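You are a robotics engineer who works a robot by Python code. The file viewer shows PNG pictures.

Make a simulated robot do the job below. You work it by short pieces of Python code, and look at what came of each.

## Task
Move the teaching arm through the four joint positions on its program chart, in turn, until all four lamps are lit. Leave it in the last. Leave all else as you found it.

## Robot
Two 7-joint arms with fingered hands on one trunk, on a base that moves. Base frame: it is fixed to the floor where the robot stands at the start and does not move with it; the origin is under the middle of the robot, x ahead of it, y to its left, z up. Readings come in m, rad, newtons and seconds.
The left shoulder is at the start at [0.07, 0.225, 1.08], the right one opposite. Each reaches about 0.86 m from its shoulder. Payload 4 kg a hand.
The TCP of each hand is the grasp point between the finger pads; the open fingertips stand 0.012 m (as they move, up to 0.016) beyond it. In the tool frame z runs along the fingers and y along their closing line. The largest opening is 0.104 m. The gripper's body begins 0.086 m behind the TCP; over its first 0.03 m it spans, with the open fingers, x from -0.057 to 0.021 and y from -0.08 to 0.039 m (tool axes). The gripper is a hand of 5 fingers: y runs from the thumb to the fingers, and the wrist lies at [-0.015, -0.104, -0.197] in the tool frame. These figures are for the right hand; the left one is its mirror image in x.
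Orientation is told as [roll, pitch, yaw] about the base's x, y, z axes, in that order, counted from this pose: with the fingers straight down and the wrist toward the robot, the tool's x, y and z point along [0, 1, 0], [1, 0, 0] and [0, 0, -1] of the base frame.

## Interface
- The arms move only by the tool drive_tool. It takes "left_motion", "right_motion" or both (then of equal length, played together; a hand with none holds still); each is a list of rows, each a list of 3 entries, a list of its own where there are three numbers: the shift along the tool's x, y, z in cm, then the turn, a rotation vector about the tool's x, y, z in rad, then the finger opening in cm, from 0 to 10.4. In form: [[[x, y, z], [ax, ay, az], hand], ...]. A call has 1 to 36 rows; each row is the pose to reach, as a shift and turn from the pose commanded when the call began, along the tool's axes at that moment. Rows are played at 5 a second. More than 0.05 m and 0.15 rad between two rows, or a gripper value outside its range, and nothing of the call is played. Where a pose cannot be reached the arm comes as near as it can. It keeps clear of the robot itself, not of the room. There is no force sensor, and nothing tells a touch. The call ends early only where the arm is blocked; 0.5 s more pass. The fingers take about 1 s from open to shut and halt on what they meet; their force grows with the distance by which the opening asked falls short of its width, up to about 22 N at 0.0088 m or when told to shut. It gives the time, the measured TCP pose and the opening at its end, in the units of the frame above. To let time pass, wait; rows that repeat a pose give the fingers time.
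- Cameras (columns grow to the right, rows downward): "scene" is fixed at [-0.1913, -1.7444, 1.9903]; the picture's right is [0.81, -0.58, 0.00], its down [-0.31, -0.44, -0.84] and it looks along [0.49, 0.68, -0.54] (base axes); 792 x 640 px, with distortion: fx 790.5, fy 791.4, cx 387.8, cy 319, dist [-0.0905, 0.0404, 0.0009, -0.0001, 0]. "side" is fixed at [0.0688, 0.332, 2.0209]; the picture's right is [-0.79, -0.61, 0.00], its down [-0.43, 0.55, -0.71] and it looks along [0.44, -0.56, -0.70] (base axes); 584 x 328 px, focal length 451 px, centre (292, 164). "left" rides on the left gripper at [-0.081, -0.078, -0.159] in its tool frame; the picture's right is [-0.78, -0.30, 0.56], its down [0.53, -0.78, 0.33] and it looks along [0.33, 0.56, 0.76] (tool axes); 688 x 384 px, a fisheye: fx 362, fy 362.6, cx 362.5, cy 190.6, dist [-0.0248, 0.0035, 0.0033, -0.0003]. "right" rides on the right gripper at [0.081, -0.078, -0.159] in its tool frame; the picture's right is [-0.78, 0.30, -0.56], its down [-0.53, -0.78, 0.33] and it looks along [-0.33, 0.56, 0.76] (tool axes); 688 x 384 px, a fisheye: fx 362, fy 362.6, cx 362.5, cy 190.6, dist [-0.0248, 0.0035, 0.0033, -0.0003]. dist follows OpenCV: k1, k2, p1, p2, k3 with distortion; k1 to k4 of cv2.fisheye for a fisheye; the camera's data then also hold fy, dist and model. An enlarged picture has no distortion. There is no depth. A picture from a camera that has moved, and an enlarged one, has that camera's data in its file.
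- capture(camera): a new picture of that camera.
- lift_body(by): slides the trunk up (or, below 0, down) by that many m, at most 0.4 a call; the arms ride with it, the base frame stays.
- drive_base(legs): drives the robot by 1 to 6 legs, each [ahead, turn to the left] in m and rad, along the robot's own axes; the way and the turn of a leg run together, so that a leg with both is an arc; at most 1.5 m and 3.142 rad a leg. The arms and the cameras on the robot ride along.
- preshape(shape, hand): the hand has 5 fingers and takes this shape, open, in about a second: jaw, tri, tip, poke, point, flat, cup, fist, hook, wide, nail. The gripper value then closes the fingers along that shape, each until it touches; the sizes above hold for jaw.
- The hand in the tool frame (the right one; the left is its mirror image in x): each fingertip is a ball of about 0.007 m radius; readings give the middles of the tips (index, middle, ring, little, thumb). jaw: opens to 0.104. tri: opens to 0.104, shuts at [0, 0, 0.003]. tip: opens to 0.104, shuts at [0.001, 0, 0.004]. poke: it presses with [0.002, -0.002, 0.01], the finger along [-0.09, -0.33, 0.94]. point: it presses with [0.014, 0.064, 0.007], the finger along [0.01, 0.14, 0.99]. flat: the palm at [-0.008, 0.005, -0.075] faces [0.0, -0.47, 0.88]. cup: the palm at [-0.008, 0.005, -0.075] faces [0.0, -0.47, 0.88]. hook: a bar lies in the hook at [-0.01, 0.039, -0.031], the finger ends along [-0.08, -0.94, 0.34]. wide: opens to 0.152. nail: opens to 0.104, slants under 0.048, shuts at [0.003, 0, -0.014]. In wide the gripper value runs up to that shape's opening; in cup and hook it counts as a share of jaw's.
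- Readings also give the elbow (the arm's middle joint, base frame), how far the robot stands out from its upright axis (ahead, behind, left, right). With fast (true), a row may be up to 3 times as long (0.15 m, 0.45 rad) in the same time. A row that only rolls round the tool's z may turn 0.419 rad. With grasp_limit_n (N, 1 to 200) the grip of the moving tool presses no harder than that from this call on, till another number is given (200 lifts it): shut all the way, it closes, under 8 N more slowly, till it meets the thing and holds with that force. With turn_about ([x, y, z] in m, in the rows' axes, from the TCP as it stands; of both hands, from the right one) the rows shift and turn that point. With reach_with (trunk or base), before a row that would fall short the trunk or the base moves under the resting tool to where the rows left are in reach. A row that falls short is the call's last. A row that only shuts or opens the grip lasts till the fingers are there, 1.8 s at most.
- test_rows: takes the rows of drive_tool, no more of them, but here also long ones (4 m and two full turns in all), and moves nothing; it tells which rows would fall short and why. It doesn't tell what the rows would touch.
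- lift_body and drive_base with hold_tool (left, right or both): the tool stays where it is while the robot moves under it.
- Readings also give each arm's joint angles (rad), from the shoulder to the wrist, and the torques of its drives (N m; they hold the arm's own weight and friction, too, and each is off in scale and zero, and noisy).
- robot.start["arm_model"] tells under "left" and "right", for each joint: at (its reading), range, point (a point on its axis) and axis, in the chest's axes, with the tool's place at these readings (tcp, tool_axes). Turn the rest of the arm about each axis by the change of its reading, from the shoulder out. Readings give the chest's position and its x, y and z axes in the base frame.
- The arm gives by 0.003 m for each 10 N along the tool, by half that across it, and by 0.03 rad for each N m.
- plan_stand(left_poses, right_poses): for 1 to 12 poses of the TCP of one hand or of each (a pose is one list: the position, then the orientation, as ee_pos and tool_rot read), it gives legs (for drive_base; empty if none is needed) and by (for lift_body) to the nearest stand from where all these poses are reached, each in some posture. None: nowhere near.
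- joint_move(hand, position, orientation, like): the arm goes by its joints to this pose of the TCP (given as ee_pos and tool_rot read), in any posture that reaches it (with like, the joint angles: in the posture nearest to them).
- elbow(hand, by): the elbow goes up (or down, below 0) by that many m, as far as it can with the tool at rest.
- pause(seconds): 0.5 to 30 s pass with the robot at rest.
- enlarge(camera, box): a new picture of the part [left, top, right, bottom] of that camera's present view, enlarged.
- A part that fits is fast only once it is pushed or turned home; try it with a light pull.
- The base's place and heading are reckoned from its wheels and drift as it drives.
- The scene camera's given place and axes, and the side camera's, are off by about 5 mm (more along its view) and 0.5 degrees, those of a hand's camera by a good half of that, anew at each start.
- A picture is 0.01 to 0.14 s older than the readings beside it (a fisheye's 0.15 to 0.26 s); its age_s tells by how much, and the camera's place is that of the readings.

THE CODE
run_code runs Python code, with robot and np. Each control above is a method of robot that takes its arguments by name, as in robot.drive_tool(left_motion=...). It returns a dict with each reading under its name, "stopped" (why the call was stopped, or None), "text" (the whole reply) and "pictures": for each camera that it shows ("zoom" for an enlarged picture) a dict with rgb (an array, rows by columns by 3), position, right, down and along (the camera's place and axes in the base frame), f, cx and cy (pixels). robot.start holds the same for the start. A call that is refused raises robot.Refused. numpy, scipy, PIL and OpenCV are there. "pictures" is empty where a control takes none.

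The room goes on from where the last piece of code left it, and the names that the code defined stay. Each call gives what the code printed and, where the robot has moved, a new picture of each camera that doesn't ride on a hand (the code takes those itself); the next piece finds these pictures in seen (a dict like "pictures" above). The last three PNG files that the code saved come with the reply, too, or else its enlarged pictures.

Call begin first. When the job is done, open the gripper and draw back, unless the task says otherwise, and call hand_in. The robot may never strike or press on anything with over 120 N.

Request:
begin()

```text
The code runs in /workdir/runs/start0.
clock: 0.0
left_ee_pos: [0.5742, -0.0989, 1.1706]
left_tool_rot: [0.0, 0.001, 0.001]
left_finger_gap: 0.1035
left_shape: jaw
left_fingertips: [[-0.0057, 0.0583, 0.0032], [0.0111, 0.0591, 0.004], [0.0281, 0.06, -0.0006], [0.0431, 0.0568, -0.019], [0.0, -0.0591, 0.0015]]
left_joint angles: [2.129, -0.08, -1.456, 1.004, -1.71, 1.627, -2.066]
left_joint torques: [14.91, 3.8, 6.24, -2.13, -0.69, -0.26, -0.01]
left_elbow: [0.3462, 0.178, 1.2555]
right_ee_pos: [0.3613, -0.4589, 1.0893]
right_tool_rot: [0.003, -0.003, 0.0]
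right_finger_gap: 0.1037
right_shape: jaw
right_fingertips: [[0.0062, 0.0579, 0.0021], [-0.0106, 0.0591, 0.0044], [-0.028, 0.0588, 0.0003], [-0.0431, 0.057, -0.0192], [0.0003, -0.0591, 0.0019]]
right_joint angles: [0.819, 2.136, -0.436, 2.025, 2.012, -1.152, 0.182]
right_joint torques: [1.65, 8.02, 4.54, -4.38, -0.15, 0.6, -0.04]
right_elbow: [-0.0389, -0.5074, 1.2106]
trunk travel left (down, up): [-0.575, 0.365]
robot x, y, heading: [-0.0014, 0.0013, -0.003]
stands out: [0.65, 0.27, 0.308, 0.579]
chest position: [0.0003, 0.0001, 1.0815]
chest axes: [[1.0, 0.0, -0.0001], [0.0, 1.0, 0.0002], [0.0001, -0.0002, 1.0]]
at 0 s; pictures: scene, side
```

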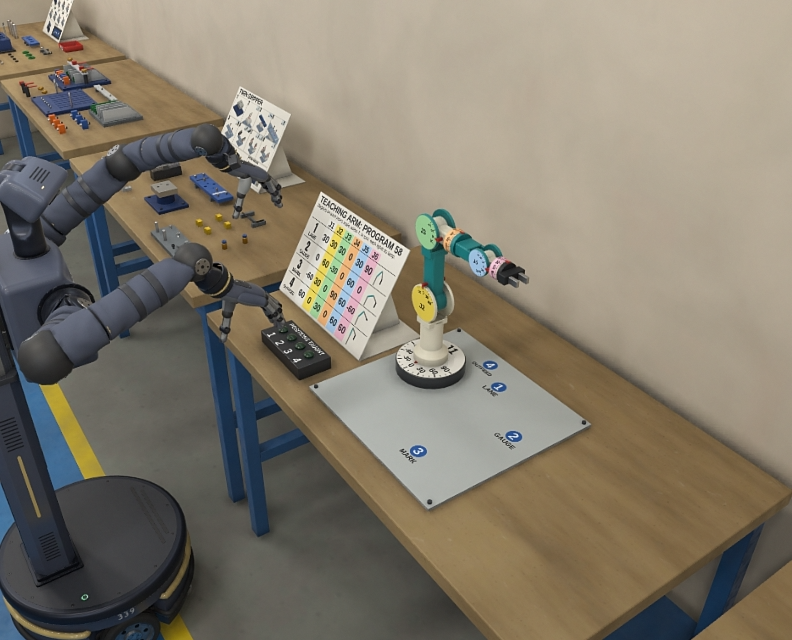

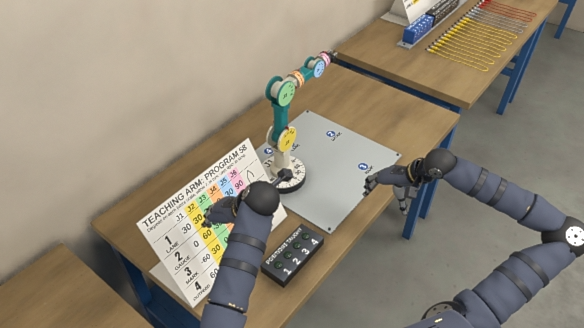

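```python
r=robot.enlarge(camera="scene", box=[270,180,420,370])
r=robot.enlarge(camera="scene", box=[380,195,550,395])
r=robot.enlarge(camera="side", box=[240,40,350,200])
print(robot.start.keys())
print(robot.start["arm_model"])
print(r['text'])
```

```text
dict_keys(['stopped', 'text', 'clock', 'left_ee_pos', 'left_tool_rot', 'left_finger_gap', 'left_shape', 'left_fingertips', 'left_joint angles', 'left_joint torques', 'left_elbow', 'right_ee_pos', 'right_tool_rot', 'right_finger_gap', 'right_shape', 'right_fingertips', 'right_joint angles', 'right_joint torques', 'right_elbow', 'trunk travel left (down, up)', 'robot x, y, heading', 'stands out', 'chest position', 'chest axes', 'pictures', 'arm_model'])
{'left': {'at': [2.12948, -0.08081, -1.45526, 1.00339, -1.71042, 1.62682, -2.06612], 'range': [[-1.15192, 2.96706], [-0.40143, 2.56563], [-2.56563, 2.56563], [0.03491, 2.51327], [-2.86234, 2.86234], [-2.00713, 2.00713], [-3.00197, 3.00197]], 'point': [[0.0699, 0.1552, 0.0], [0.0699, 0.2252, 0.0], [0.1535, 0.2173, 0.0523], [0.3462, 0.1788, 0.1755], [0.3961, 0.101, 0.2166], [0.4689, -0.0841, 0.2864], [0.502, -0.0841, 0.2425]], 'axis': [[0.0, -1.0, 0.0002], [-0.5301, 0.0002, 0.8479], [-0.8452, 0.0806, -0.5284], [0.5187, -0.1152, -0.8472], [-0.3454, 0.8782, -0.3308], [0.7024, 0.4757, 0.5296], [-0.6021, 0.0003, 0.7984]], 'slides': [False, False, False, False, False, False, False], 'tcp': [0.5734, -0.0992, 0.0892], 'tool_axes': [[-0.0001, 1.0, -0.0004], [1.0, 0.0001, 0.0004], [0.0004, -0.0004, -1.0]]}, 'right': {'at': [0.81873, 2.13611, -0.43633, 2.02406, 2.01202, -1.15174, 0.18204], 'range': [[-1.15192, 2.96706], [-0.40143, 2.56563], [-2.56563, 2.56563], [0.03491, 2.51327], [-2.86234, 2.86234], [-2.00713, 2.00713], [-3.00197, 3.00197]], 'point': [[0.0699, -0.1548, 0.0001],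 [0.0699, -0.2248, 0.0001], [0.0311, -0.3083, 0.0364], [-0.0417, -0.5079, 0.1293], [0.0545, -0.5086, 0.1609], [0.2573, -0.4735, 0.2064], [0.2904, -0.4735, 0.1625]], 'axis': [[0.0, -1.0, 0.0002], [-0.683, -0.0002, -0.7304], [-0.3913, -0.8444, 0.366], [-0.2703, 0.4856, 0.8313], [0.9622, 0.1663, 0.2157], [0.1457, -0.9834, 0.1081], [0.6018, 0.0013, -0.7987]], 'slides': [False, False, False, False, False, False, False], 'tcp': [0.3617, -0.4583, 0.0092], 'tool_axes': [[-0.0011, 1.0, 0.0009], [1.0, 0.0011, 0.0], [-0.0001, 0.0009, -1.0]]}}
2.05 times; it has an f, cx and cy of its own
at 0 s; pictures: 002_zoom.png, 003_zoom.png, 004_zoom.png
```

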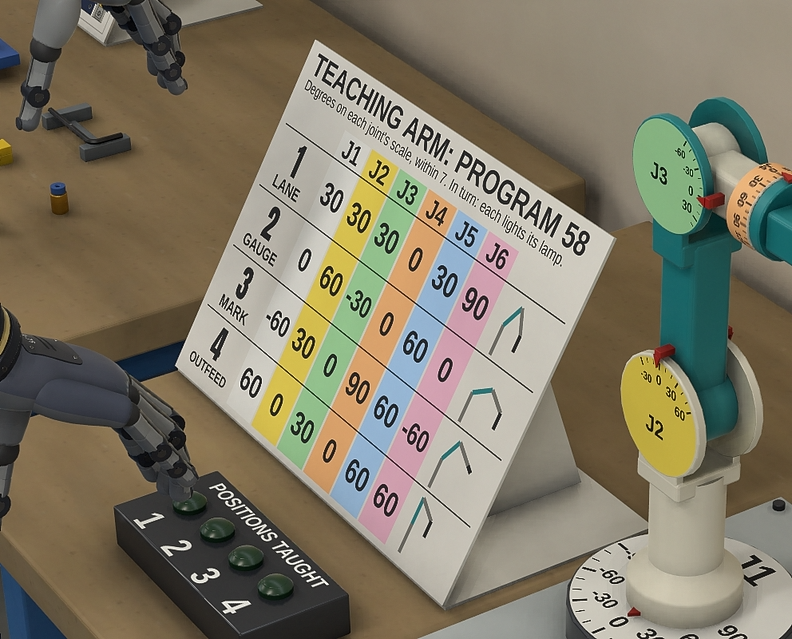

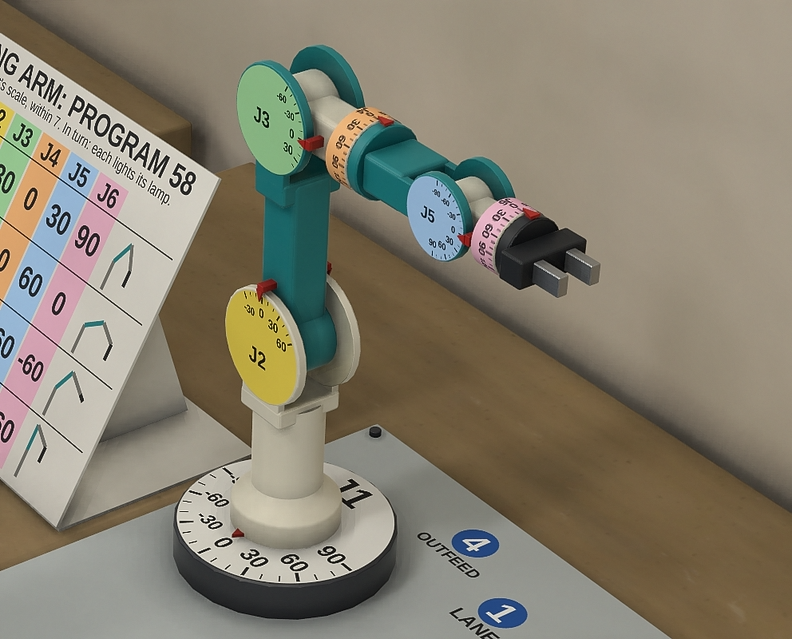

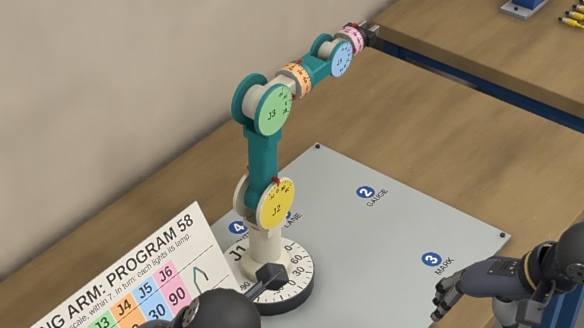

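```python
r=robot.enlarge(camera="scene", box=[275,190,415,360])
Z={}
Z['s1']=robot.enlarge(camera="scene", box=[405,195,540,305])['pictures']['zoom']
Z['s2']=robot.enlarge(camera="scene", box=[370,275,505,395])['pictures']['zoom']
Z['d1']=robot.enlarge(camera="side", box=[250,42,347,110])['pictures']['zoom']
for k,v in Z.items(): print(k,{a:b for a,b in v.items() if a!='rgb'}, v['rgb'].shape)
import os; print(os.listdir('.'))
```

```text
s1 {'position': array([-0.1913, -1.7444,  1.9903]), 'right': array([ 0.8137, -0.5813,  0.    ]), 'down': array([-0.3144, -0.4401, -0.8411]), 'along': array([ 0.4889,  0.6844, -0.5409]), 'f': 4565.3, 'cx': -96.0, 'cy': 719.5, 'age_s': 0.055} (639, 792, 3)
s2 {'position': array([-0.1913, -1.7444,  1.9903]), 'right': array([ 0.8137, -0.5813,  0.    ]), 'down': array([-0.3144, -0.4401, -0.8411]), 'along': array([ 0.4889,  0.6844, -0.5409]), 'f': 4204.0, 'cx': 130.9, 'cy': 234.1, 'age_s': 0.055} (639, 792, 3)
d1 {'position': array([0.0688, 0.332 , 2.0209]), 'right': array([-0.7908, -0.6121,  0.    ]), 'down': array([-0.4283,  0.5533, -0.7145]), 'along': array([ 0.4373, -0.565 , -0.6997]), 'f': 2173.4, 'cx': 260.6, 'cy': 588.5, 'age_s': 0.042} (328, 584, 3)
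['now.json', '.link', '.new', '.mark', '.shown', 'printed.txt', 'pics']
at 0 s; pictures: 006_zoom.png, 007_zoom.png, 008_zoom.png
```

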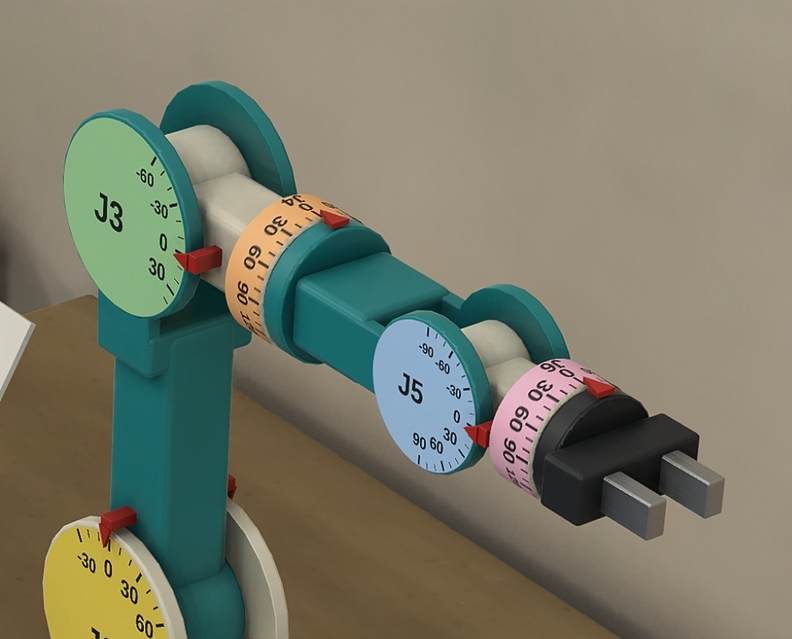

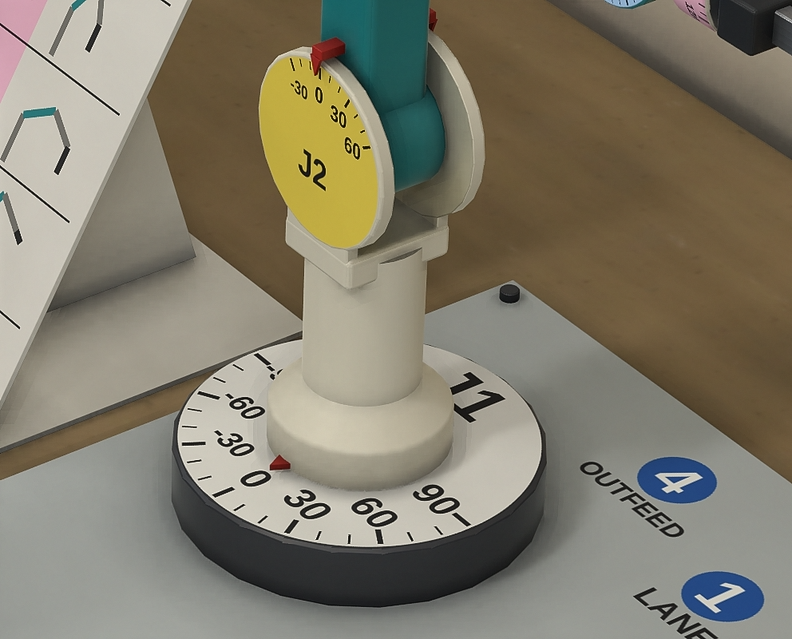

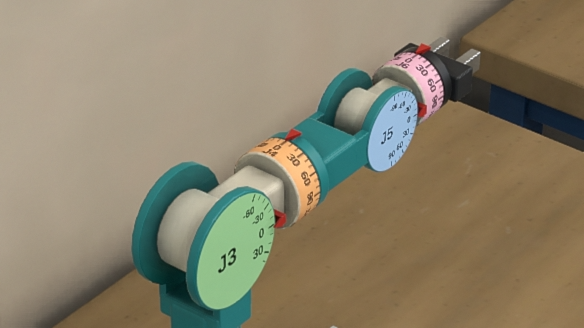

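```python
import cv2, pickle
from PIL import Image, ImageDraw
from scipy.spatial.transform import Rotation as Rot
from scipy.optimize import least_squares
np.set_printoptions(precision=4, suppress=True)
def save(p,name,scale=1):
    im=Image.fromarray(p['rgb'] if isinstance(p,dict) else p)
    if scale!=1: im=im.resize((int(im.width*scale),int(im.height*scale)),Image.LANCZOS)
    im.save(name)
Z['d2']=robot.enlarge(camera="side", box=[240,110,337,200])['pictures']['zoom']
L=robot.capture(camera='left')['pictures']['left']
Rr=robot.capture(camera='right')['pictures']['right']
for v in (L,Rr,robot.start['pictures']['scene'],robot.start['pictures']['side']): print({a:b for a,b in v.items() if a!='rgb'}, v['rgb'].shape)
save(Z['d2'],'a.png',1.5); save(L,'b.png',1.5); save(Rr,'c.png',1.5)
```

```text
{'position': array([ 0.4952, -0.1804,  1.3278]), 'right': array([-0.2943, -0.7764, -0.5572]), 'down': array([-0.7772,  0.5338, -0.3332]), 'along': array([ 0.5562,  0.335 , -0.7606]), 'f': 362.0, 'cx': 362.5, 'cy': 190.6, 'fy': 362.6, 'dist': array([-0.0248,  0.0035,  0.0033, -0.0003]), 'model': 'fisheye', 'age_s': 0.216} (384, 688, 3)
{'position': array([ 0.2846, -0.3781,  1.2482]), 'right': array([ 0.2969, -0.7777,  0.5542]), 'down': array([-0.7774, -0.5338, -0.3327]), 'along': array([ 0.5545, -0.332 , -0.7631]), 'f': 362.0, 'cx': 362.5, 'cy': 190.6, 'fy': 362.6, 'dist': array([-0.0248,  0.0035,  0.0033, -0.0003]), 'model': 'fisheye', 'age_s': 0.188} (384, 688, 3)
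{'position': array([-0.1913, -1.7444,  1.9903]), 'right': array([ 0.8137, -0.5813,  0.    ]), 'down': array([-0.3144, -0.4401, -0.8411]), 'along': array([ 0.4889,  0.6844, -0.5409]), 'f': 790.5, 'cx': 387.8, 'cy': 319.0, 'fy': 791.4, 'dist': array([-0.0905,  0.0404,  0.0009, -0.0001,  0.    ]), 'model': 'radial', 'age_s': 0.055} (640, 792, 3)
{'position': array([0.0688, 0.332 , 2.0209]), 'right': array([-0.7908, -0.6121,  0.    ]), 'down': array([-0.4283,  0.5533, -0.7145]), 'along': array([ 0.4373, -0.565 , -0.6997]), 'f': 450.6, 'cx': 292.0, 'cy': 164.0, 'age_s': 0.042} (328, 584, 3)
at 0 s; pictures: a.png, b.png, c.png
```

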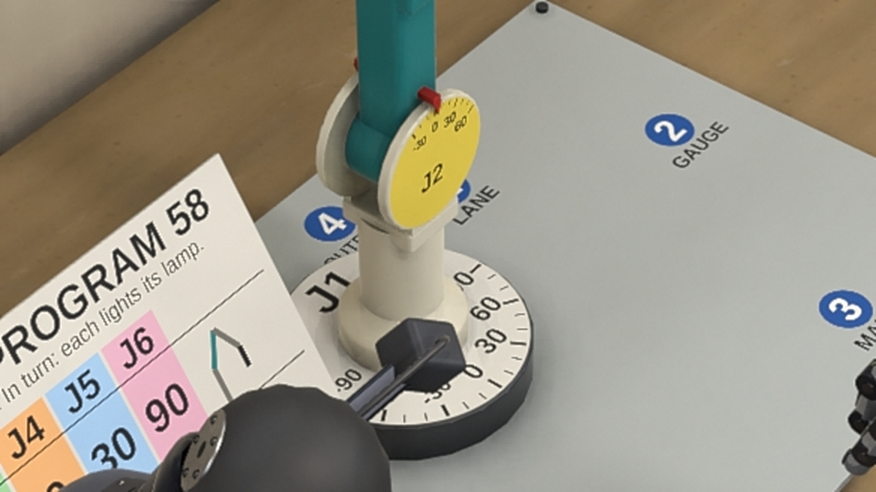

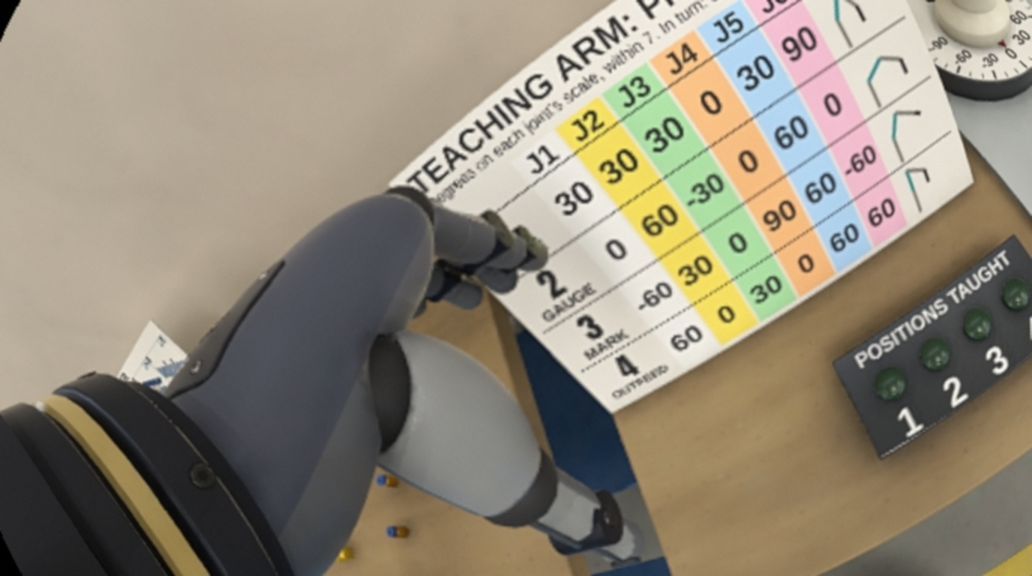

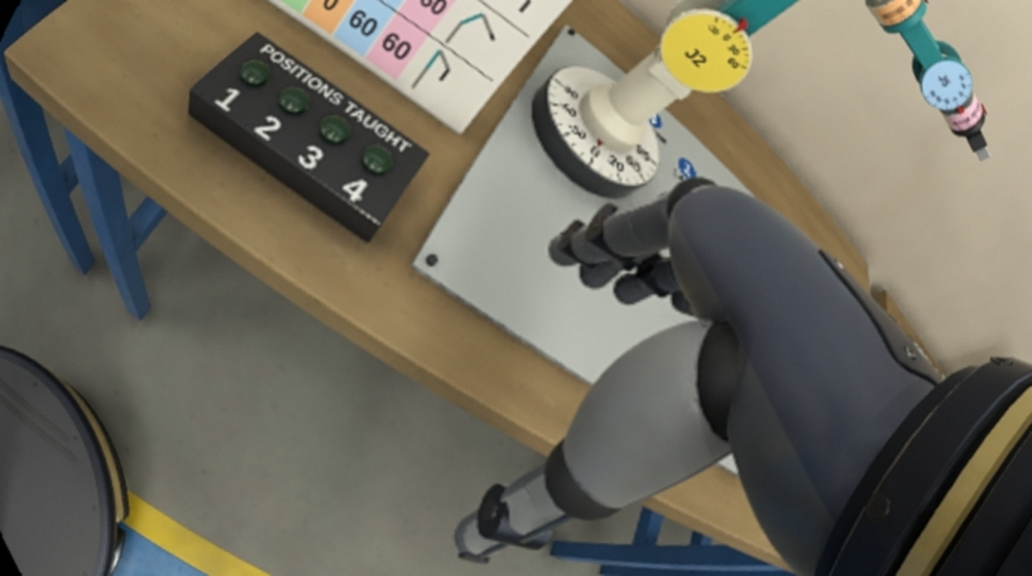

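```python
def cam_R(p): return np.array([p['right'],p['down'],p['along']]).T
def ray(p,u,v):
    fx=p['f']; fy=p.get('fy',fx)
    K=np.array([[fx,0,p['cx']],[0,fy,p['cy']],[0,0,1.]])
    pt=np.array([[[u,v]]],float)
    m=p.get('model')
    if m=='fisheye': q=cv2.fisheye.undistortPoints(pt,K,np.array(p['dist'],float))[0,0]
    elif m=='radial': q=cv2.undistortPoints(pt,K,np.array(p['dist'],float))[0,0]
    else: q=np.array([(u-p['cx'])/fx,(v-p['cy'])/fy])
    d=cam_R(p)@np.array([q[0],q[1],1.]); return np.array(p['position'],float), d/np.linalg.norm(d)
def proj(p,P):
    P=np.atleast_2d(np.array(P,float)); X=(P-p['position'])@cam_R(p)
    fx=p['f']; fy=p.get('fy',fx); m=p.get('model')
    x=X[:,0]/X[:,2]; y=X[:,1]/X[:,2]
    if m=='fisheye':
        r=np.hypot(X[:,0],X[:,1]); th=np.arctan2(r,X[:,2]); k=p['dist']
        td=th*(1+k[0]*th**2+k[1]*th**4+k[2]*th**6+k[3]*th**8); x=td*X[:,0]/np.maximum(r,1e-9); y=td*X[:,1]/np.maximum(r,1e-9)
    elif m=='radial':
        k1,k2,p1,p2,k3=p['dist']; r2=x*x+y*y; s=1+k1*r2+k2*r2**2+k3*r2**3
        x,y=x*s+2*p1*x*y+p2*(r2+2*x*x), y*s+p1*(r2+2*y*y)+2*p2*x*y
    return np.c_[fx*x+p['cx'],fy*y+p['cy']]
def tri(obs):
    A=np.zeros((3,3));b=np.zeros(3);rs=[]
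    for p,u,v in obs:
        o,d=ray(p,u,v);M=np.eye(3)-np.outer(d,d);A+=M;b+=M@o;rs.append((o,d))
    X=np.linalg.solve(A,b)
    return X,[round(float(np.linalg.norm(np.cross(X-o,d))),4) for o,d in rs]
def onz(p,u,v,z):
    o,d=ray(p,u,v); return o+d*(z-o[2])/d[2]
Z['r1']=robot.enlarge(camera="right", box=[340,0,520,140])['pictures']['zoom']
Z['r2']=robot.enlarge(camera="right", box=[540,0,688,120])['pictures']['zoom']
save(Z['r1'],'a.png',1.5); save(Z['r2'],'b.png',1.5)
print('J3',tri([(Z['s1'],122,217),(Z['d1'],236,250)]))
print('J5',tri([(Z['s1'],426,396),(Z['d1'],395,130),(Rr,948/1.5,85/1.5)]))
print('J2',tri([(Z['s2'],321,154),(Z['d2'],435/1.5,161/1.5),(Rr,706/1.5,51/1.5)]))
print('screw',tri([(Z['s2'],509,290),(Rr,571/1.5,32/1.5)]))
S0=robot.start['pictures']['scene']; D0=robot.start['pictures']['side']
print('screw near-left',tri([(S0,316,386),(D0,330,229),(Rr,431/1.5,260/1.5)]))
print('screw near-right',tri([(S0,429.5,502),(D0,398,155)]))
print('screw far-right',tri([(S0,584,423),(D0,308,112)]))
```

```text
J3 (array([ 0.766 , -0.542 ,  1.2244]), [0.0022, 0.0022])
J5 (array([ 0.7664, -0.7113,  1.2281]), [0.0036, 0.0046, 0.0059])
J2 (array([ 0.7658, -0.5396,  1.0458]), [0.004, 0.0056, 0.0068])
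screw (array([ 0.9612, -0.451 ,  0.8515]), [0.0013, 0.0013])
screw near-left (array([ 0.5234, -0.4461,  0.8557]), [0.0048, 0.0063, 0.0039])
screw near-right (array([ 0.5136, -0.8946,  0.8548]), [0.0026, 0.0026])
screw far-right (array([ 0.9424, -0.9045,  0.85  ]), [0.0029, 0.0029])
at 0 s; pictures: a.png, b.png
```

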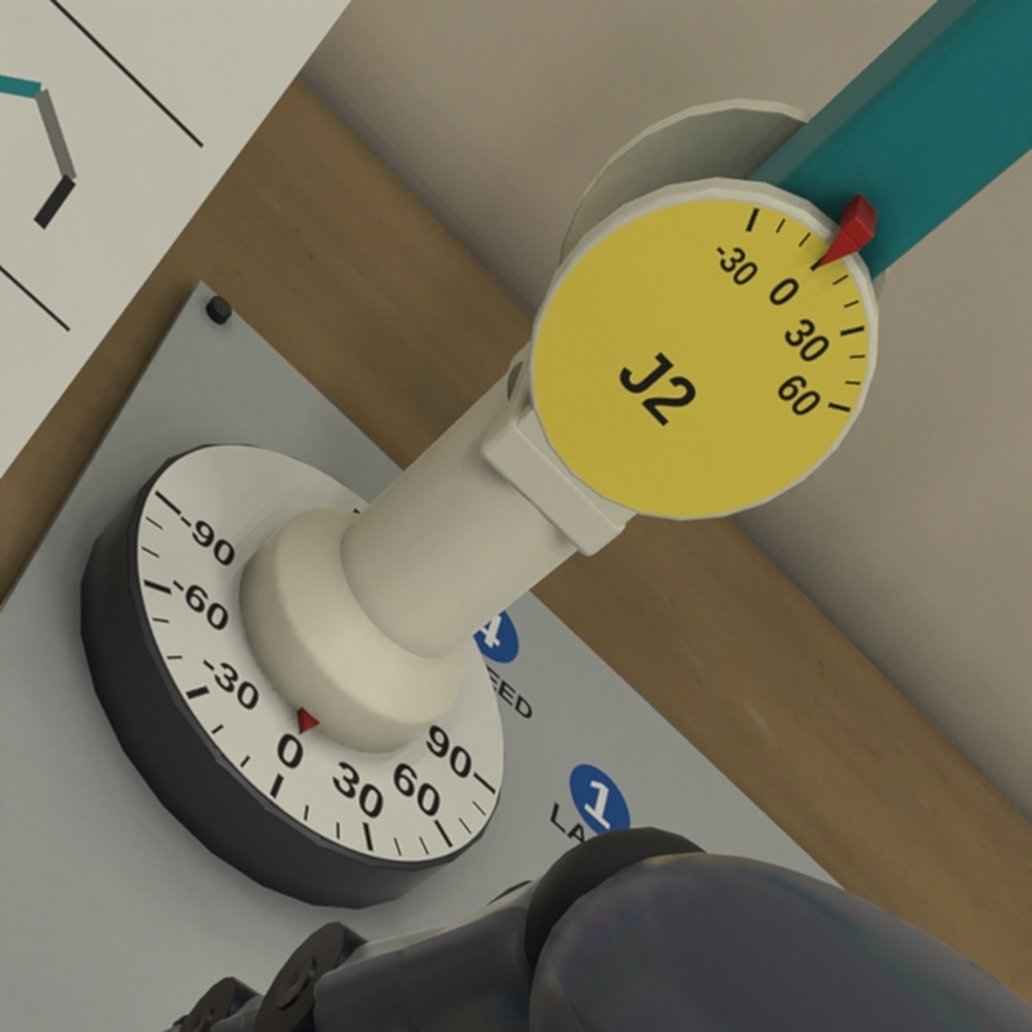

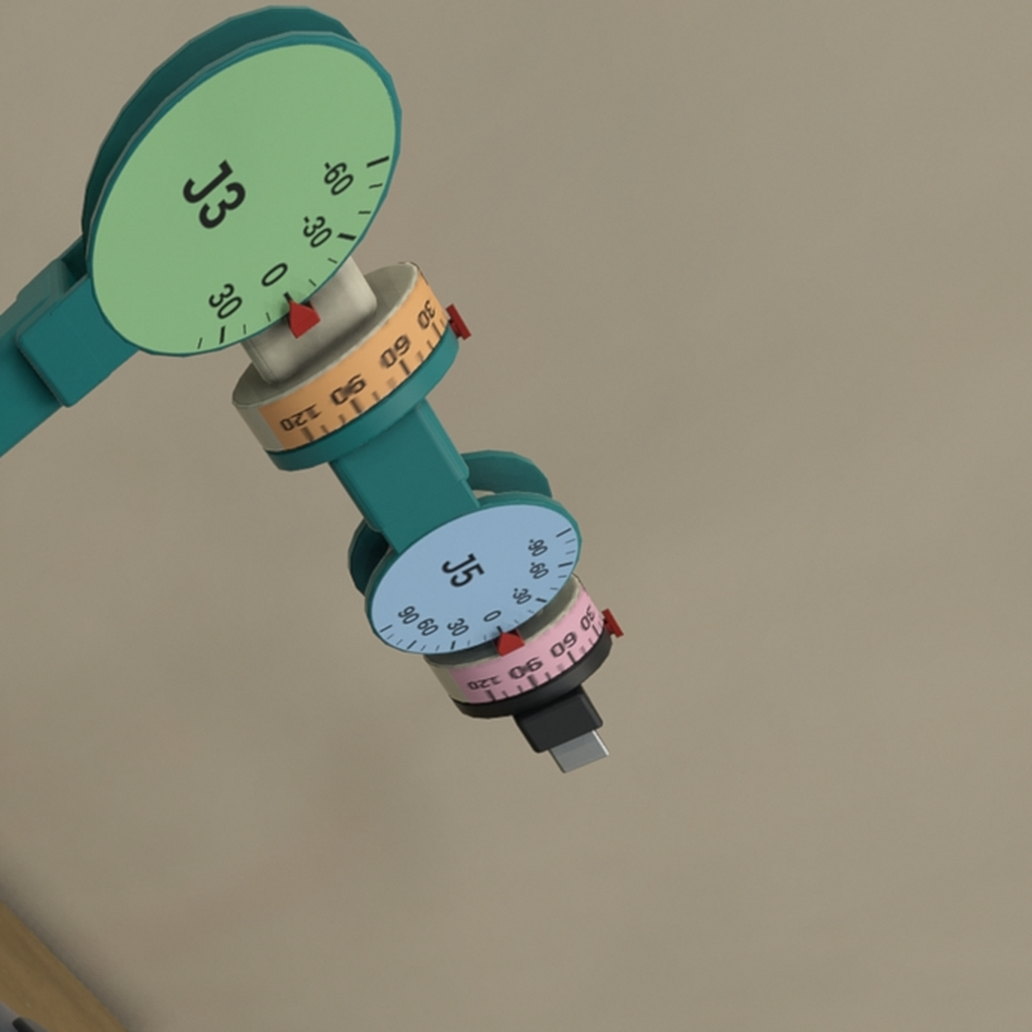

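```python
import time
def dial_edge(p,seed,tol=28):
    im=cv2.GaussianBlur(p['rgb'],(3,3),0)
    lab=cv2.cvtColor(im,cv2.COLOR_RGB2LAB).astype(float)
    u,v=int(seed[0]),int(seed[1])
    c=np.median(lab[v-6:v+7,u-6:u+7].reshape(-1,3),0)
    d=np.sqrt((0.5*(lab[...,0]-c[0]))**2+(lab[...,1]-c[1])**2+(lab[...,2]-c[2])**2)
    m=(d<tol).astype(np.uint8)
    m=cv2.morphologyEx(m,cv2.MORPH_OPEN,np.ones((3,3),np.uint8))
    n,l=cv2.connectedComponents(m)
    ll=l[v-6:v+7,u-6:u+7].ravel(); k=np.bincount(ll[ll>0]).argmax()
    cs,_=cv2.findContours((l==k).astype(np.uint8),cv2.RETR_EXTERNAL,cv2.CHAIN_APPROX_NONE)
    cc=max(cs,key=len); h=cv2.convexHull(cc)[:,0,:].astype(float)
    return h
E={}
for key,pic,seed in [('J3','s1',(95,160)),('J3','d1',(218,280)),('J3','r2',(190,70)),('J5','s1',(398,350)),('J5','d1',(380,150)),('J5','r2',(280,385)),('J2','s2',(340,215)),('J2','d2',(275,135)),('J2','r1',(450,300))]:
    h=dial_edge(Z[pic],seed,14); E[key,pic]=h
    print(key,pic,len(h),cv2.fitEllipse(h.astype(np.float32)))
zt=0.845
for nm,(u,v) in dict(nearleft=(208,315),nearright_edge=(490,638),farright=(791,492),lampFL=(262,341),lampFR=(300,381),lampBR=(331,368),chartFR=(360,359),chartFL=(281,291),chartbaseBR=(414,337)).items(): print(nm,onz(S0,u,v,zt))
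for nm,(u,v) in dict(farleft=(93,225),nearright=(459,115),farright=(338,66)).items(): print(nm,onz(D0,u,v,zt))
print('chart top right',tri([(S0,410,251),(D0,248,138)]),'top left',tri([(S0,321,191),(D0,137,223)]))
```

```text
J3 s1 58 ((123.91136169433594, 216.71128845214844), (110.12621307373047, 204.0049591064453), 163.3397216796875)
J3 d1 40 ((235.27125549316406, 250.57135009765625), (62.91349792480469, 123.12757873535156), 24.29667854309082)
J3 r2 71 ((162.18292236328125, 132.01055908203125), (152.1099853515625, 242.7398681640625), 43.58656692504883)
J5 s1 45 ((423.5489196777344, 395.5151672363281), (92.68760681152344, 158.11866760253906), 161.24749755859375)
J5 d1 34 ((392.1364440917969, 130.61929321289062), (38.97503662109375, 84.00883483886719), 22.368892669677734)
J5 r2 49 ((316.1832275390625, 385.26171875), (81.287841796875, 147.27305603027344), 63.4825325012207)
J2 s2 56 ((318.14324951171875, 151.73345947265625), (101.51763153076172, 198.23654174804688), 160.04859924316406)
J2 d2 33 ((289.3380126953125, 107.7254409790039), (43.51111602783203, 93.13938903808594), 27.842378616333008)
J2 r1 76 ((466.71978759765625, 238.58197021484375), (203.3854522705078, 226.85751342773438), 60.676055908203125)
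nearleft [0.4588 0.0047 0.845 ]
nearright_edge [ 0.4133 -1.1902  0.845 ]
farright [ 1.1345 -1.3017  0.845 ]
lampFL [ 0.5198 -0.1921  0.845 ]
lampFR [ 0.514  -0.3959  0.845 ]
lampBR [ 0.6023 -0.3945  0.845 ]
chartFR [ 0.6811 -0.4044  0.845 ]
chartFL [0.6825 0.0006 0.845 ]
chartbaseBR [ 0.8491 -0.4046  0.845 ]
farleft [1.1445 0.0075 0.845 ]
nearright [ 0.4295 -1.2788  0.845 ]
farright [ 1.0404 -1.2836  0.845 ]
chart top right (array([ 0.8209, -0.4155,  1.1066]), [0.0026, 0.0026]) top left (array([0.8278, 0.0056, 1.108 ]), [0.0056, 0.0056])
at 0 s; pictures: none, as the robot has not moved
```

```python
def Rx(a): return Rot.from_euler('x',a,degrees=True).as_matrix()
def Ry(a): return Rot.from_euler('y',a,degrees=True).as_matrix()
def Rz(a): return Rot.from_euler('z',a,degrees=True).as_matrix()
def T_(R=None,p=(0,0,0)):
    T=np.eye(4); T[:3,:3]=np.eye(3) if R is None else R; T[:3,3]=p; return T
def tfk(q,G):
    # frames after each joint; G: bx,by,z2,yaw,L1,L2
    T1=T_(Rz(G['yaw']+q[0]),(G['bx'],G['by'],G['z2']))
    T2=T1@T_(Ry(q[1]))
    T3=T2@T_(Ry(q[2]),(0,0,G['L1']))
    T4=T3@T_(Rx(q[3]))
    T5=T4@T_(Ry(q[4]),(G['L2'],0,0))
    T6=T5@T_(Rx(q[5]))
    return [T1,T2,T3,T4,T5,T6]
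def corr(p,c):
    R=Rot.from_rotvec(c[3:6]).as_matrix(); o=dict(p)
    o['position']=np.array(p['position'])+c[:3]
    for k in ('right','down','along'): o[k]=R@np.array(p[k])
    return o
def rays(p,uv):
    return np.array([ray(p,u,v)[1] for u,v in uv])
def circ_res(p,uv,C,n,r):
    # image distance (as metres at the object) of points uv from the projected circle
    a=np.cross(n,[0.3,0.5,0.8]);a/=np.linalg.norm(a);b=np.cross(n,a)
    t=np.linspace(0,2*np.pi,181)
    P=proj(p,C+r*(np.outer(np.cos(t),a)+np.outer(np.sin(t),b)))
    A=P[:-1];B=P[1:];d=B-A
    w=uv[:,None,:]-A[None]; s=np.clip((w*d).sum(-1)/(d*d).sum(-1),0,1)
    e=w-s[...,None]*d; dist=np.linalg.norm(e,axis=-1); k=dist.argmin(1); i=np.arange(len(uv))
    cen=P.mean(0); sg=np.sign((e[i,k]*(uv-cen)).sum(-1))
    return sg*dist[i,k]*np.linalg.norm(C-p['position'])/p['f']
names=['bx','by','z2','yaw','L1','L2','w2','w3','w5','r2','r3','r5']
x0=np.array([0.80,-0.54,1.046,-91.3,0.18,0.17,0.035,0.033,0.03,0.043,0.04,0.03])
camof={'s':0,'d':1,'r':2}
pts=[[('S0',316,386),('D0',330,229),('Rr',431/1.5,260/1.5)],[('S0',429.5,502),('D0',398,155)],[('S0',584,423),('D0',308,112),('d2',542/1.5,6/1.5)],[('s2',509,290),('r1',218/1.5,308/1.5)],[('d2',670/1.5,130/1.5),('S0',514,436.5)],[('s2',722,597),('r1',600/1.5,799/1.5)]]
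Z['S0']=S0;Z['D0']=D0;Z['Rr']=Rr
def res(x):
    G=dict(zip(names,x)); cs=x[12:30].reshape(3,6); F=tfk([0]*6,G); out=[]
    for (key,pic),h in E.items():
        T={'J2':F[0],'J3':F[2],'J5':F[4]}[key]; j=key[1]
        p=corr(Z[pic],cs[camof[pic[0]]])
        out.append(circ_res(p,h,T[:3,3]-G['w'+j]*T[:3,1],T[:3,1],G['r'+j]-0.5*np.linalg.norm(T[:3,3]-p['position'])/p['f'])/0.0005/np.sqrt(len(h)/8))
    for ob in pts:
        oo=[(corr(Z[n],cs[camof[n[0].lower()]]),u,v) for n,u,v in ob]; X,_=tri(oo)
        for p,u,v in oo: out.append((proj(p,X)[0]-[u,v])/1.2)
    out.append((cs[:2,:3]/0.005).ravel());out.append((cs[:2,3:]/0.006).ravel());out.append(cs[2,:3]/0.003);out.append(cs[2,3:]/0.004)
    out.append((x[6:9]-x0[6:9])/0.001)
    return np.concatenate(out)
s=least_squares(res,np.r_[x0,np.zeros(18)],loss='soft_l1',x_scale=np.r_[[0.01]*3,1,[0.01]*26])
G=dict(zip(names,s.x)); CS=s.x[12:].reshape(3,6); print({k:round(v,4) for k,v in G.items()}); print(CS, s.cost)
for ob in pts: print(tri([(corr(Z[n],CS[camof[n[0].lower()]]),u,v) for n,u,v in ob]))
cS=lambda p:corr(p,CS[0]); cD=lambda p:corr(p,CS[1]); cR=lambda p:corr(p,CS[2])
```

```text
{'bx': np.float64(0.7915), 'by': np.float64(-0.5361), 'z2': np.float64(1.0509), 'yaw': np.float64(-90.8152), 'L1': np.float64(0.1795), 'L2': np.float64(0.1697), 'w2': np.float64(0.0354), 'w3': np.float64(0.033), 'w5': np.float64(0.0295), 'r2': np.float64(0.0425), 'r3': np.float64(0.0382), 'r5': np.float64(0.0278)}
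[[ 0.002   0.0011  0.0008  0.0009 -0.001   0.0083]
 [ 0.0025  0.0006  0.0019  0.0001  0.0004 -0.0028]
 [-0.0017 -0.0006 -0.001   0.0005  0.0006 -0.0012]] 11.960656179991302
(array([ 0.5169, -0.4434,  0.8629]), [0.0012, 0.0022, 0.0018])
(array([ 0.5089, -0.8893,  0.8611]), [0.0011, 0.0011])
(array([ 0.9345, -0.8975,  0.8597]), [0.0008, 0.0026, 0.0017])
(array([ 0.943 , -0.4509,  0.8627]), [0.0006, 0.0006])
(array([ 0.7784, -0.8394,  0.8585]), [0.0005, 0.0005])
(array([ 0.8693, -0.6889,  0.8589]), [0.0007, 0.0007])
at 0 s; pictures: none, as the robot has not moved
```

```python
Z['s3']=robot.enlarge(camera="scene", box=[440,225,560,320])['pictures']['zoom']
Z['d3']=robot.enlarge(camera="side", box=[285,35,365,90])['pictures']['zoom']
Z['r3']=robot.enlarge(camera="right", box=[600,35,688,120])['pictures']['zoom']
def crop(p,box,s):
    x0_,y0_,x1,y1=box; im=np.array(Image.fromarray(p['rgb']).crop(box).resize((int((x1-x0_)*s),int((y1-y0_)*s)),Image.BICUBIC))
    o=dict(p);o['rgb']=im;o['f']=p['f']*s;o['cx']=(p['cx']-x0_+0.5)*s-0.5;o['cy']=(p['cy']-y0_+0.5)*s-0.5
    if 'fy' in p:o['fy']=p['fy']*s
    return o
Z['s3c']=crop(Z['s3'],(180,100,580,420),2.5); Z['d3c']=crop(Z['d3'],(150,40,400,260),4); 
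save(Z['s3c'],'a.png');save(Z['d3c'],'b.png');save(Z['r3'],'c.png')
```

```text
at 0 s; pictures: a.png, b.png, c.png
```

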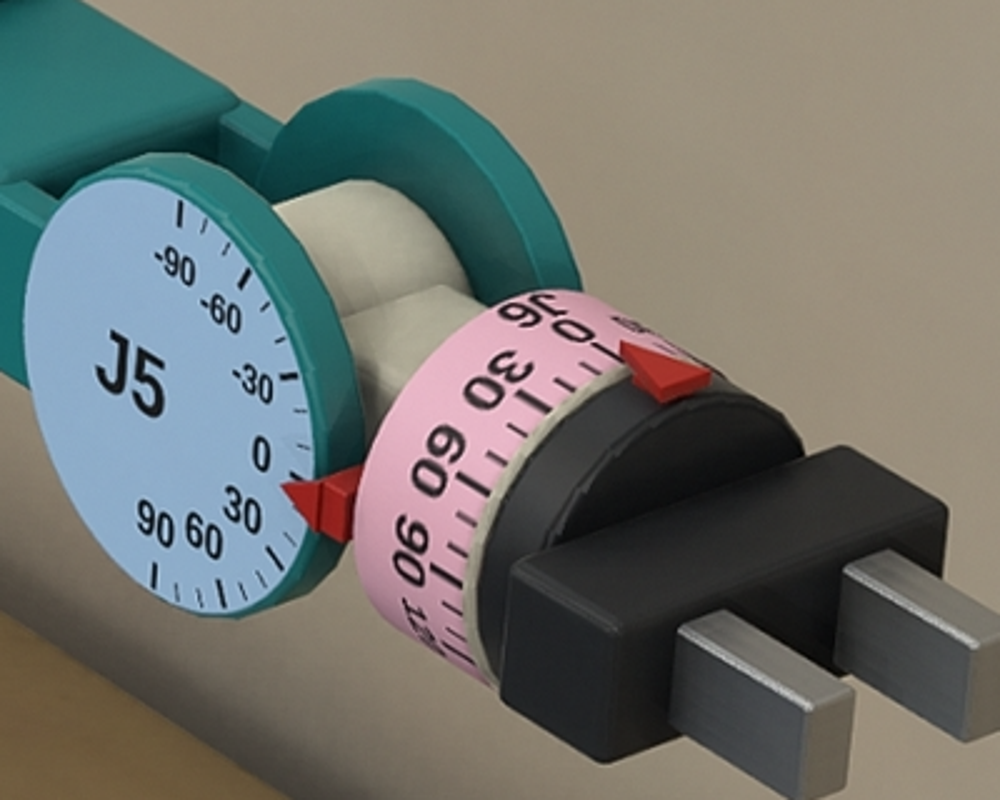

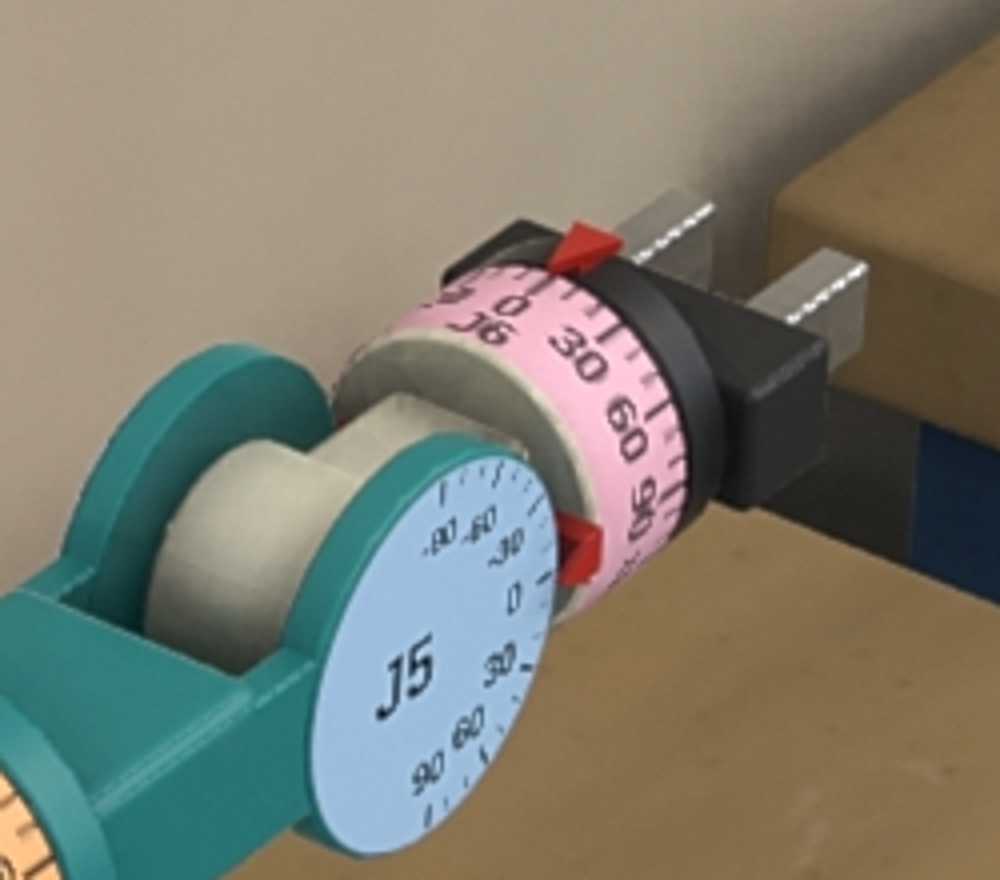

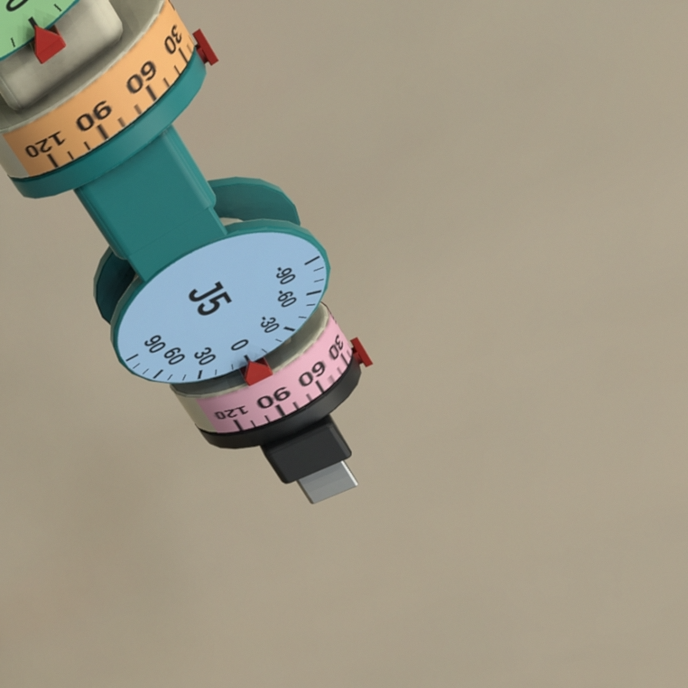

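```python
ob=[('s3c',(0,-1,1),512,566),('s3c',(1,-1,1),612,628),('s3c',(1,-1,-1),606,767),('s3c',(0,-1,-1),498,704),('s3c',(0,1,1),846,443),('s3c',(1,1,1),951,502),
('r3',(0,-1,1),331,417),('r3',(1,-1,1),354,454),('r3',(1,-1,-1),282,485),('r3',(0,-1,-1),261,447),
('d3c',(1,-1,1),830,344),('d3c',(0,-1,1),750,392),('d3c',(0,-1,-1),745,510),('d3c',(1,1,1),522,216),('d3c',(0,1,1),441,272)]
fo=[('s3c',(-1,1),808,710),('s3c',(-1,-1),803,803),('r3',(-1,1),359,485),('r3',(-1,-1),312,504),('d3c',(-1,1),868,264),('d3c',(1,1),682,185)]
T6=tfk([0]*6,G)[5]
def rb(x):
    o=[]
    for n,(i,j,k),u,v in ob:
        p=corr(Z[n],CS[camof[n[0]]]);P=T6@[x[i],j*x[2]+x[4],k*x[3]+x[5],1]
        o.append((proj(p,P[:3])[0]-[u,v])*np.linalg.norm(P[:3]-p['position'])/p['f']*1000)
    for n,(j,k),u,v in fo:
        p=corr(Z[n],CS[camof[n[0]]]);P=T6@[x[6],j*x[7]+x[4],k*x[8]+x[5],1]
        o.append((proj(p,P[:3])[0]-[u,v])*np.linalg.norm(P[:3]-p['position'])/p['f']*1000)
    return np.concatenate(o)
sb=least_squares(rb,[0.06,0.08,0.035,0.012,0,0,0.1,0.025,0.008]);print(sb.x,sb.fun.round(1))
```

```text
[ 0.0664  0.0862  0.0258  0.0098 -0.0075 -0.      0.1102  0.0164  0.0067] [-0.5 -1.3  0.8 -0.6 -0.   0.1 -0.3 -0.6 -1.5 -0.8 -0.6  0.1  0.4  1.8
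 -0.7  0.2  0.9 -0.6  0.6  2.6 -0.6 -1.3 -0.9  0.4 -1.4  1.4 -0.1 -0.2
 -0.4  0.1  0.8 -0.2  0.2  0.6 -0.3  0.   0.1  0.1 -0.3 -0.3 -1.2  0.2]
at 0 s; pictures: none, as the robot has not moved
```

```python
tk=[('s2',-90,256,355),('s2',-60,196,394),('s2',-30,182,445),('s2',0,217,500),('s2',30,288,536),('s2',60,381,544),('s2',90,469,525)]+[('r1',a,u/1.5,v/1.5) for a,u,v in [(-90,157,493),(-60,145,583),(-30,188,697),(0,275,795),(30,370,850),(60,450,845),(90,494,790)]]+[('d2',a,u/1.5,v/1.5) for a,u,v in [(90,479,266),(60,518,301),(30,525,347),(0,500,388),(-30,446,415),(-60,382,421)]]
def res2(x):
    G=dict(zip(names,x)); cs=x[12:30].reshape(3,6); b=x[30:]
    r=res(x[:30])[:-3]; T6=tfk([0]*6,G)[5]; o=[r]
    for n,(i,j,k),u,v in ob:
        p=corr(Z[n],cs[camof[n[0]]]);P=T6@[b[i],j*b[2],k*b[3],1]
        o.append((proj(p,P[:3])[0]-[u,v])*np.linalg.norm(P[:3]-p['position'])/p['f']/0.0007)
    for n,(j,k),u,v in fo:
        p=corr(Z[n],cs[camof[n[0]]]);P=T6@[b[4],j*b[5],k*b[6],1]
        o.append((proj(p,P[:3])[0]-[u,v])*np.linalg.norm(P[:3]-p['position'])/p['f']/0.0007)
    for n,a,u,v in tk:
        p=corr(Z[n],cs[camof[n[0]]]);an=np.radians(G['yaw']-90+a)
        P=np.array([G['bx']+b[7]*np.cos(an),G['by']+b[7]*np.sin(an),b[8]])
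        o.append((proj(p,P)[0]-[u,v])*np.linalg.norm(P-p['position'])/p['f']/0.0006)
    return np.concatenate(o)
s2=least_squares(res2,np.r_[s.x,0.066,0.086,0.026,0.01,0.11,0.016,0.007,0.075,0.89],loss='soft_l1',x_scale=np.r_[[0.01]*3,1,[0.01]*35])
G={k:float(v) for k,v in zip(names,s2.x)}; CS=s2.x[12:30].reshape(3,6); print({k:round(v,4) for k,v in G.items()}); print(CS, s2.cost, s2.x[30:])
print(s2.fun[-82:].round(1))
for o_ in pts: print(tri([(corr(Z[n],CS[camof[n[0].lower()]]),u,v) for n,u,v in o_]))
```

```text
{'bx': 0.7857, 'by': -0.5371, 'z2': 1.0502, 'yaw': -90.967, 'L1': 0.1799, 'L2': 0.17, 'w2': 0.0282, 'w3': 0.0259, 'w5': 0.0221, 'r2': 0.0425, 'r3': 0.0383, 'r5': 0.0278}
[[ 0.0027  0.0018  0.0021  0.0004  0.0002  0.0069]
 [ 0.0022  0.0009  0.0002 -0.0008 -0.0012 -0.0029]
 [-0.0018 -0.0009 -0.0008  0.0008  0.0011 -0.0015]] 42.384059919297236 [0.0668 0.0862 0.026  0.0099 0.1101 0.0166 0.0068 0.08   0.8891]
[-0.5 -1.5  1.  -0.6 -0.2  0.6 -0.3 -0.3 -1.4 -0.9 -0.5  0.1  1.2  2.9
 -0.7  0.   1.2 -1.   1.1  4.1 -0.2 -1.6 -0.3  0.6 -1.1  2.2  0.2 -0.3
  0.  -0.2  1.  -0.1  0.1  1.1 -0.2 -0.2  0.1 -0.1  0.3 -0.1 -1.5  0.4
  0.   0.1  2.1 -0.2  0.5  0.4 -2.  -2.2 -0.7 -1.7 -0.   0.3 -0.3  0.5
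 -0.7  0.3 -0.3  0.2 -0.4 -0.3 -1.6  0.4 -0.2 -0.5 -0.  -0.1 -0.5  0.2
 -0.2 -1.1 -1.5 -1.1 -0.  -2.5  0.  -0.6  1.5  1.  -0.4  0.4]
(array([ 0.5179, -0.444 ,  0.8623]), [0.0015, 0.0018, 0.0017])
(array([ 0.51 , -0.89 ,  0.861]), [0.0008, 0.0008])
(array([ 0.936 , -0.8988,  0.8596]), [0.0, 0.0021, 0.0022])
(array([ 0.945 , -0.4515,  0.8612]), [0.0007, 0.0007])
(array([ 0.7797, -0.8405,  0.8582]), [0.0001, 0.0001])
(array([ 0.8704, -0.6899,  0.8579]), [0.0005, 0.0005])
at 0 s; pictures: none, as the robot has not moved
```

```python
G['z2']=1.05;G['L1']=0.18;G['L2']=0.17
R0=np.array([[0,1,0],[1,0,0],[0,0,-1.]]).T
def pose_of(r,h): return T_(Rot.from_euler('xyz',r[h+'_tool_rot']).as_matrix()@R0,r[h+'_ee_pos'])
def rpy_of(T): return Rot.from_matrix(T[:3,:3]@R0.T).as_euler('xyz')
AM=robot.start['arm_model']
def afk(h,q):
    m=AM[h];T=np.eye(4);P=[]
    for i in range(7):
        a=np.array(m['axis'][i]);p=np.array(m['point'][i]);P.append(T[:3,:3]@p+T[:3,3])
        R=Rot.from_rotvec(a/np.linalg.norm(a)*(q[i]-m['at'][i])).as_matrix();T=T@T_(R,p-R@p)
    return T@T_(np.array(m['tool_axes']).T,m['tcp']),np.array(P)
def aik(h,T,q0,w=0.01):
    lo,hi=np.array(AM[h]['range']).T
    def f(q):
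        X,_=afk(h,q);return np.r_[(X[:3,3]-T[:3,3])*5,Rot.from_matrix(X[:3,:3].T@T[:3,:3]).as_rotvec(),w*(q-q0)]
    s=least_squares(f,np.clip(q0,lo+0.06,hi-0.06),bounds=(lo+0.05,hi-0.05),max_nfev=40)
    return s.x,np.linalg.norm(s.fun[:6])
PQ=np.array([[30,30,30,0,30,90],[0,60,-30,0,60,0],[-60,30,0,90,60,-60],[60,0,30,0,60,60.]])
# hand frame in the teaching tool's frame: x=-X, y=+Y, z=-Z
GR=T_(np.array([[-1,0,0],[0,1,0],[0,0,-1.]]).T,(0.073,0,0))
def hand_at(q,GRx=None): return tfk(q,G)[5]@(GR if GRx is None else GRx)
W=np.array([-0.015,-0.104,-0.197,1])
for q in [np.zeros(6),*PQ]:
    T=hand_at(q);print(q,'tcp',T[:3,3],'rpy',rpy_of(T),'wrist',(T@W)[:3],'axis7',T[:3,:3]@[0,.6,.8])
def poselist(T): return [*map(float,T[:3,3]),*map(float,rpy_of(T))]
for qs in ([np.zeros(6),PQ[0],PQ[1]],[PQ[1],PQ[2]],[PQ[2],PQ[3]],[np.zeros(6),*PQ]):
    try: print(robot.plan_stand(right_poses=[poselist(hand_at(q)) for q in qs])['text'])
    except Exception as e: print(e)
```

```text
[0. 0. 0. 0. 0. 0.] tcp [ 0.7816 -0.7801  1.23  ] rpy [ 0.      0.     -0.0169] wrist [ 0.6773 -0.7933  1.427 ] axis7 [ 0.5999 -0.0101 -0.8   ]
[30. 30. 30.  0. 30. 90.] tcp [ 0.8706 -0.6901  0.9857] rpy [ 1.5708  0.     -1.0641] wrist [ 0.6479 -0.6948  0.9707] axis7 [ 0.9907 -0.1364  0.    ]
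[  0.  60. -30.   0.  60.   0.] tcp [ 0.7806 -0.8402  0.982 ] rpy [ 1.5708  0.     -0.0169] wrist [ 0.6733 -1.0354  0.967 ] axis7 [ 0.6134  0.7898 -0.    ]
[-60.  30.   0.  90.  60. -60.] tcp [ 0.5813 -0.7228  1.1026] rpy [ 0.4382 -0.9408 -0.3189] wrist [ 0.3607 -0.7523  1.1199] axis7 [0.9979 0.028  0.058 ]
[60.  0. 30.  0. 60. 60.] tcp [ 0.9119 -0.6128  1.072 ] rpy [ 1.5708  0.     -0.0169] wrist [ 0.8046 -0.8081  1.057 ] axis7 [0.6134 0.7898 0.    ]
legs: [[0.0, -0.983], [0.5408, 0.0], [0.0, 0.983]]
by: 0.0
legs: [[0.0, -1.166], [0.5712, 0.0], [0.0, 1.166]]
by: -0.2
legs: [[0.0, -0.785], [0.4243, 0.0], [0.0, 1.047]]
by: 0.0
legs: [[0.0, -0.785], [0.6364, 0.0], [0.0, 0.785]]
by: 0.2
at 0 s; pictures: scene, side
```

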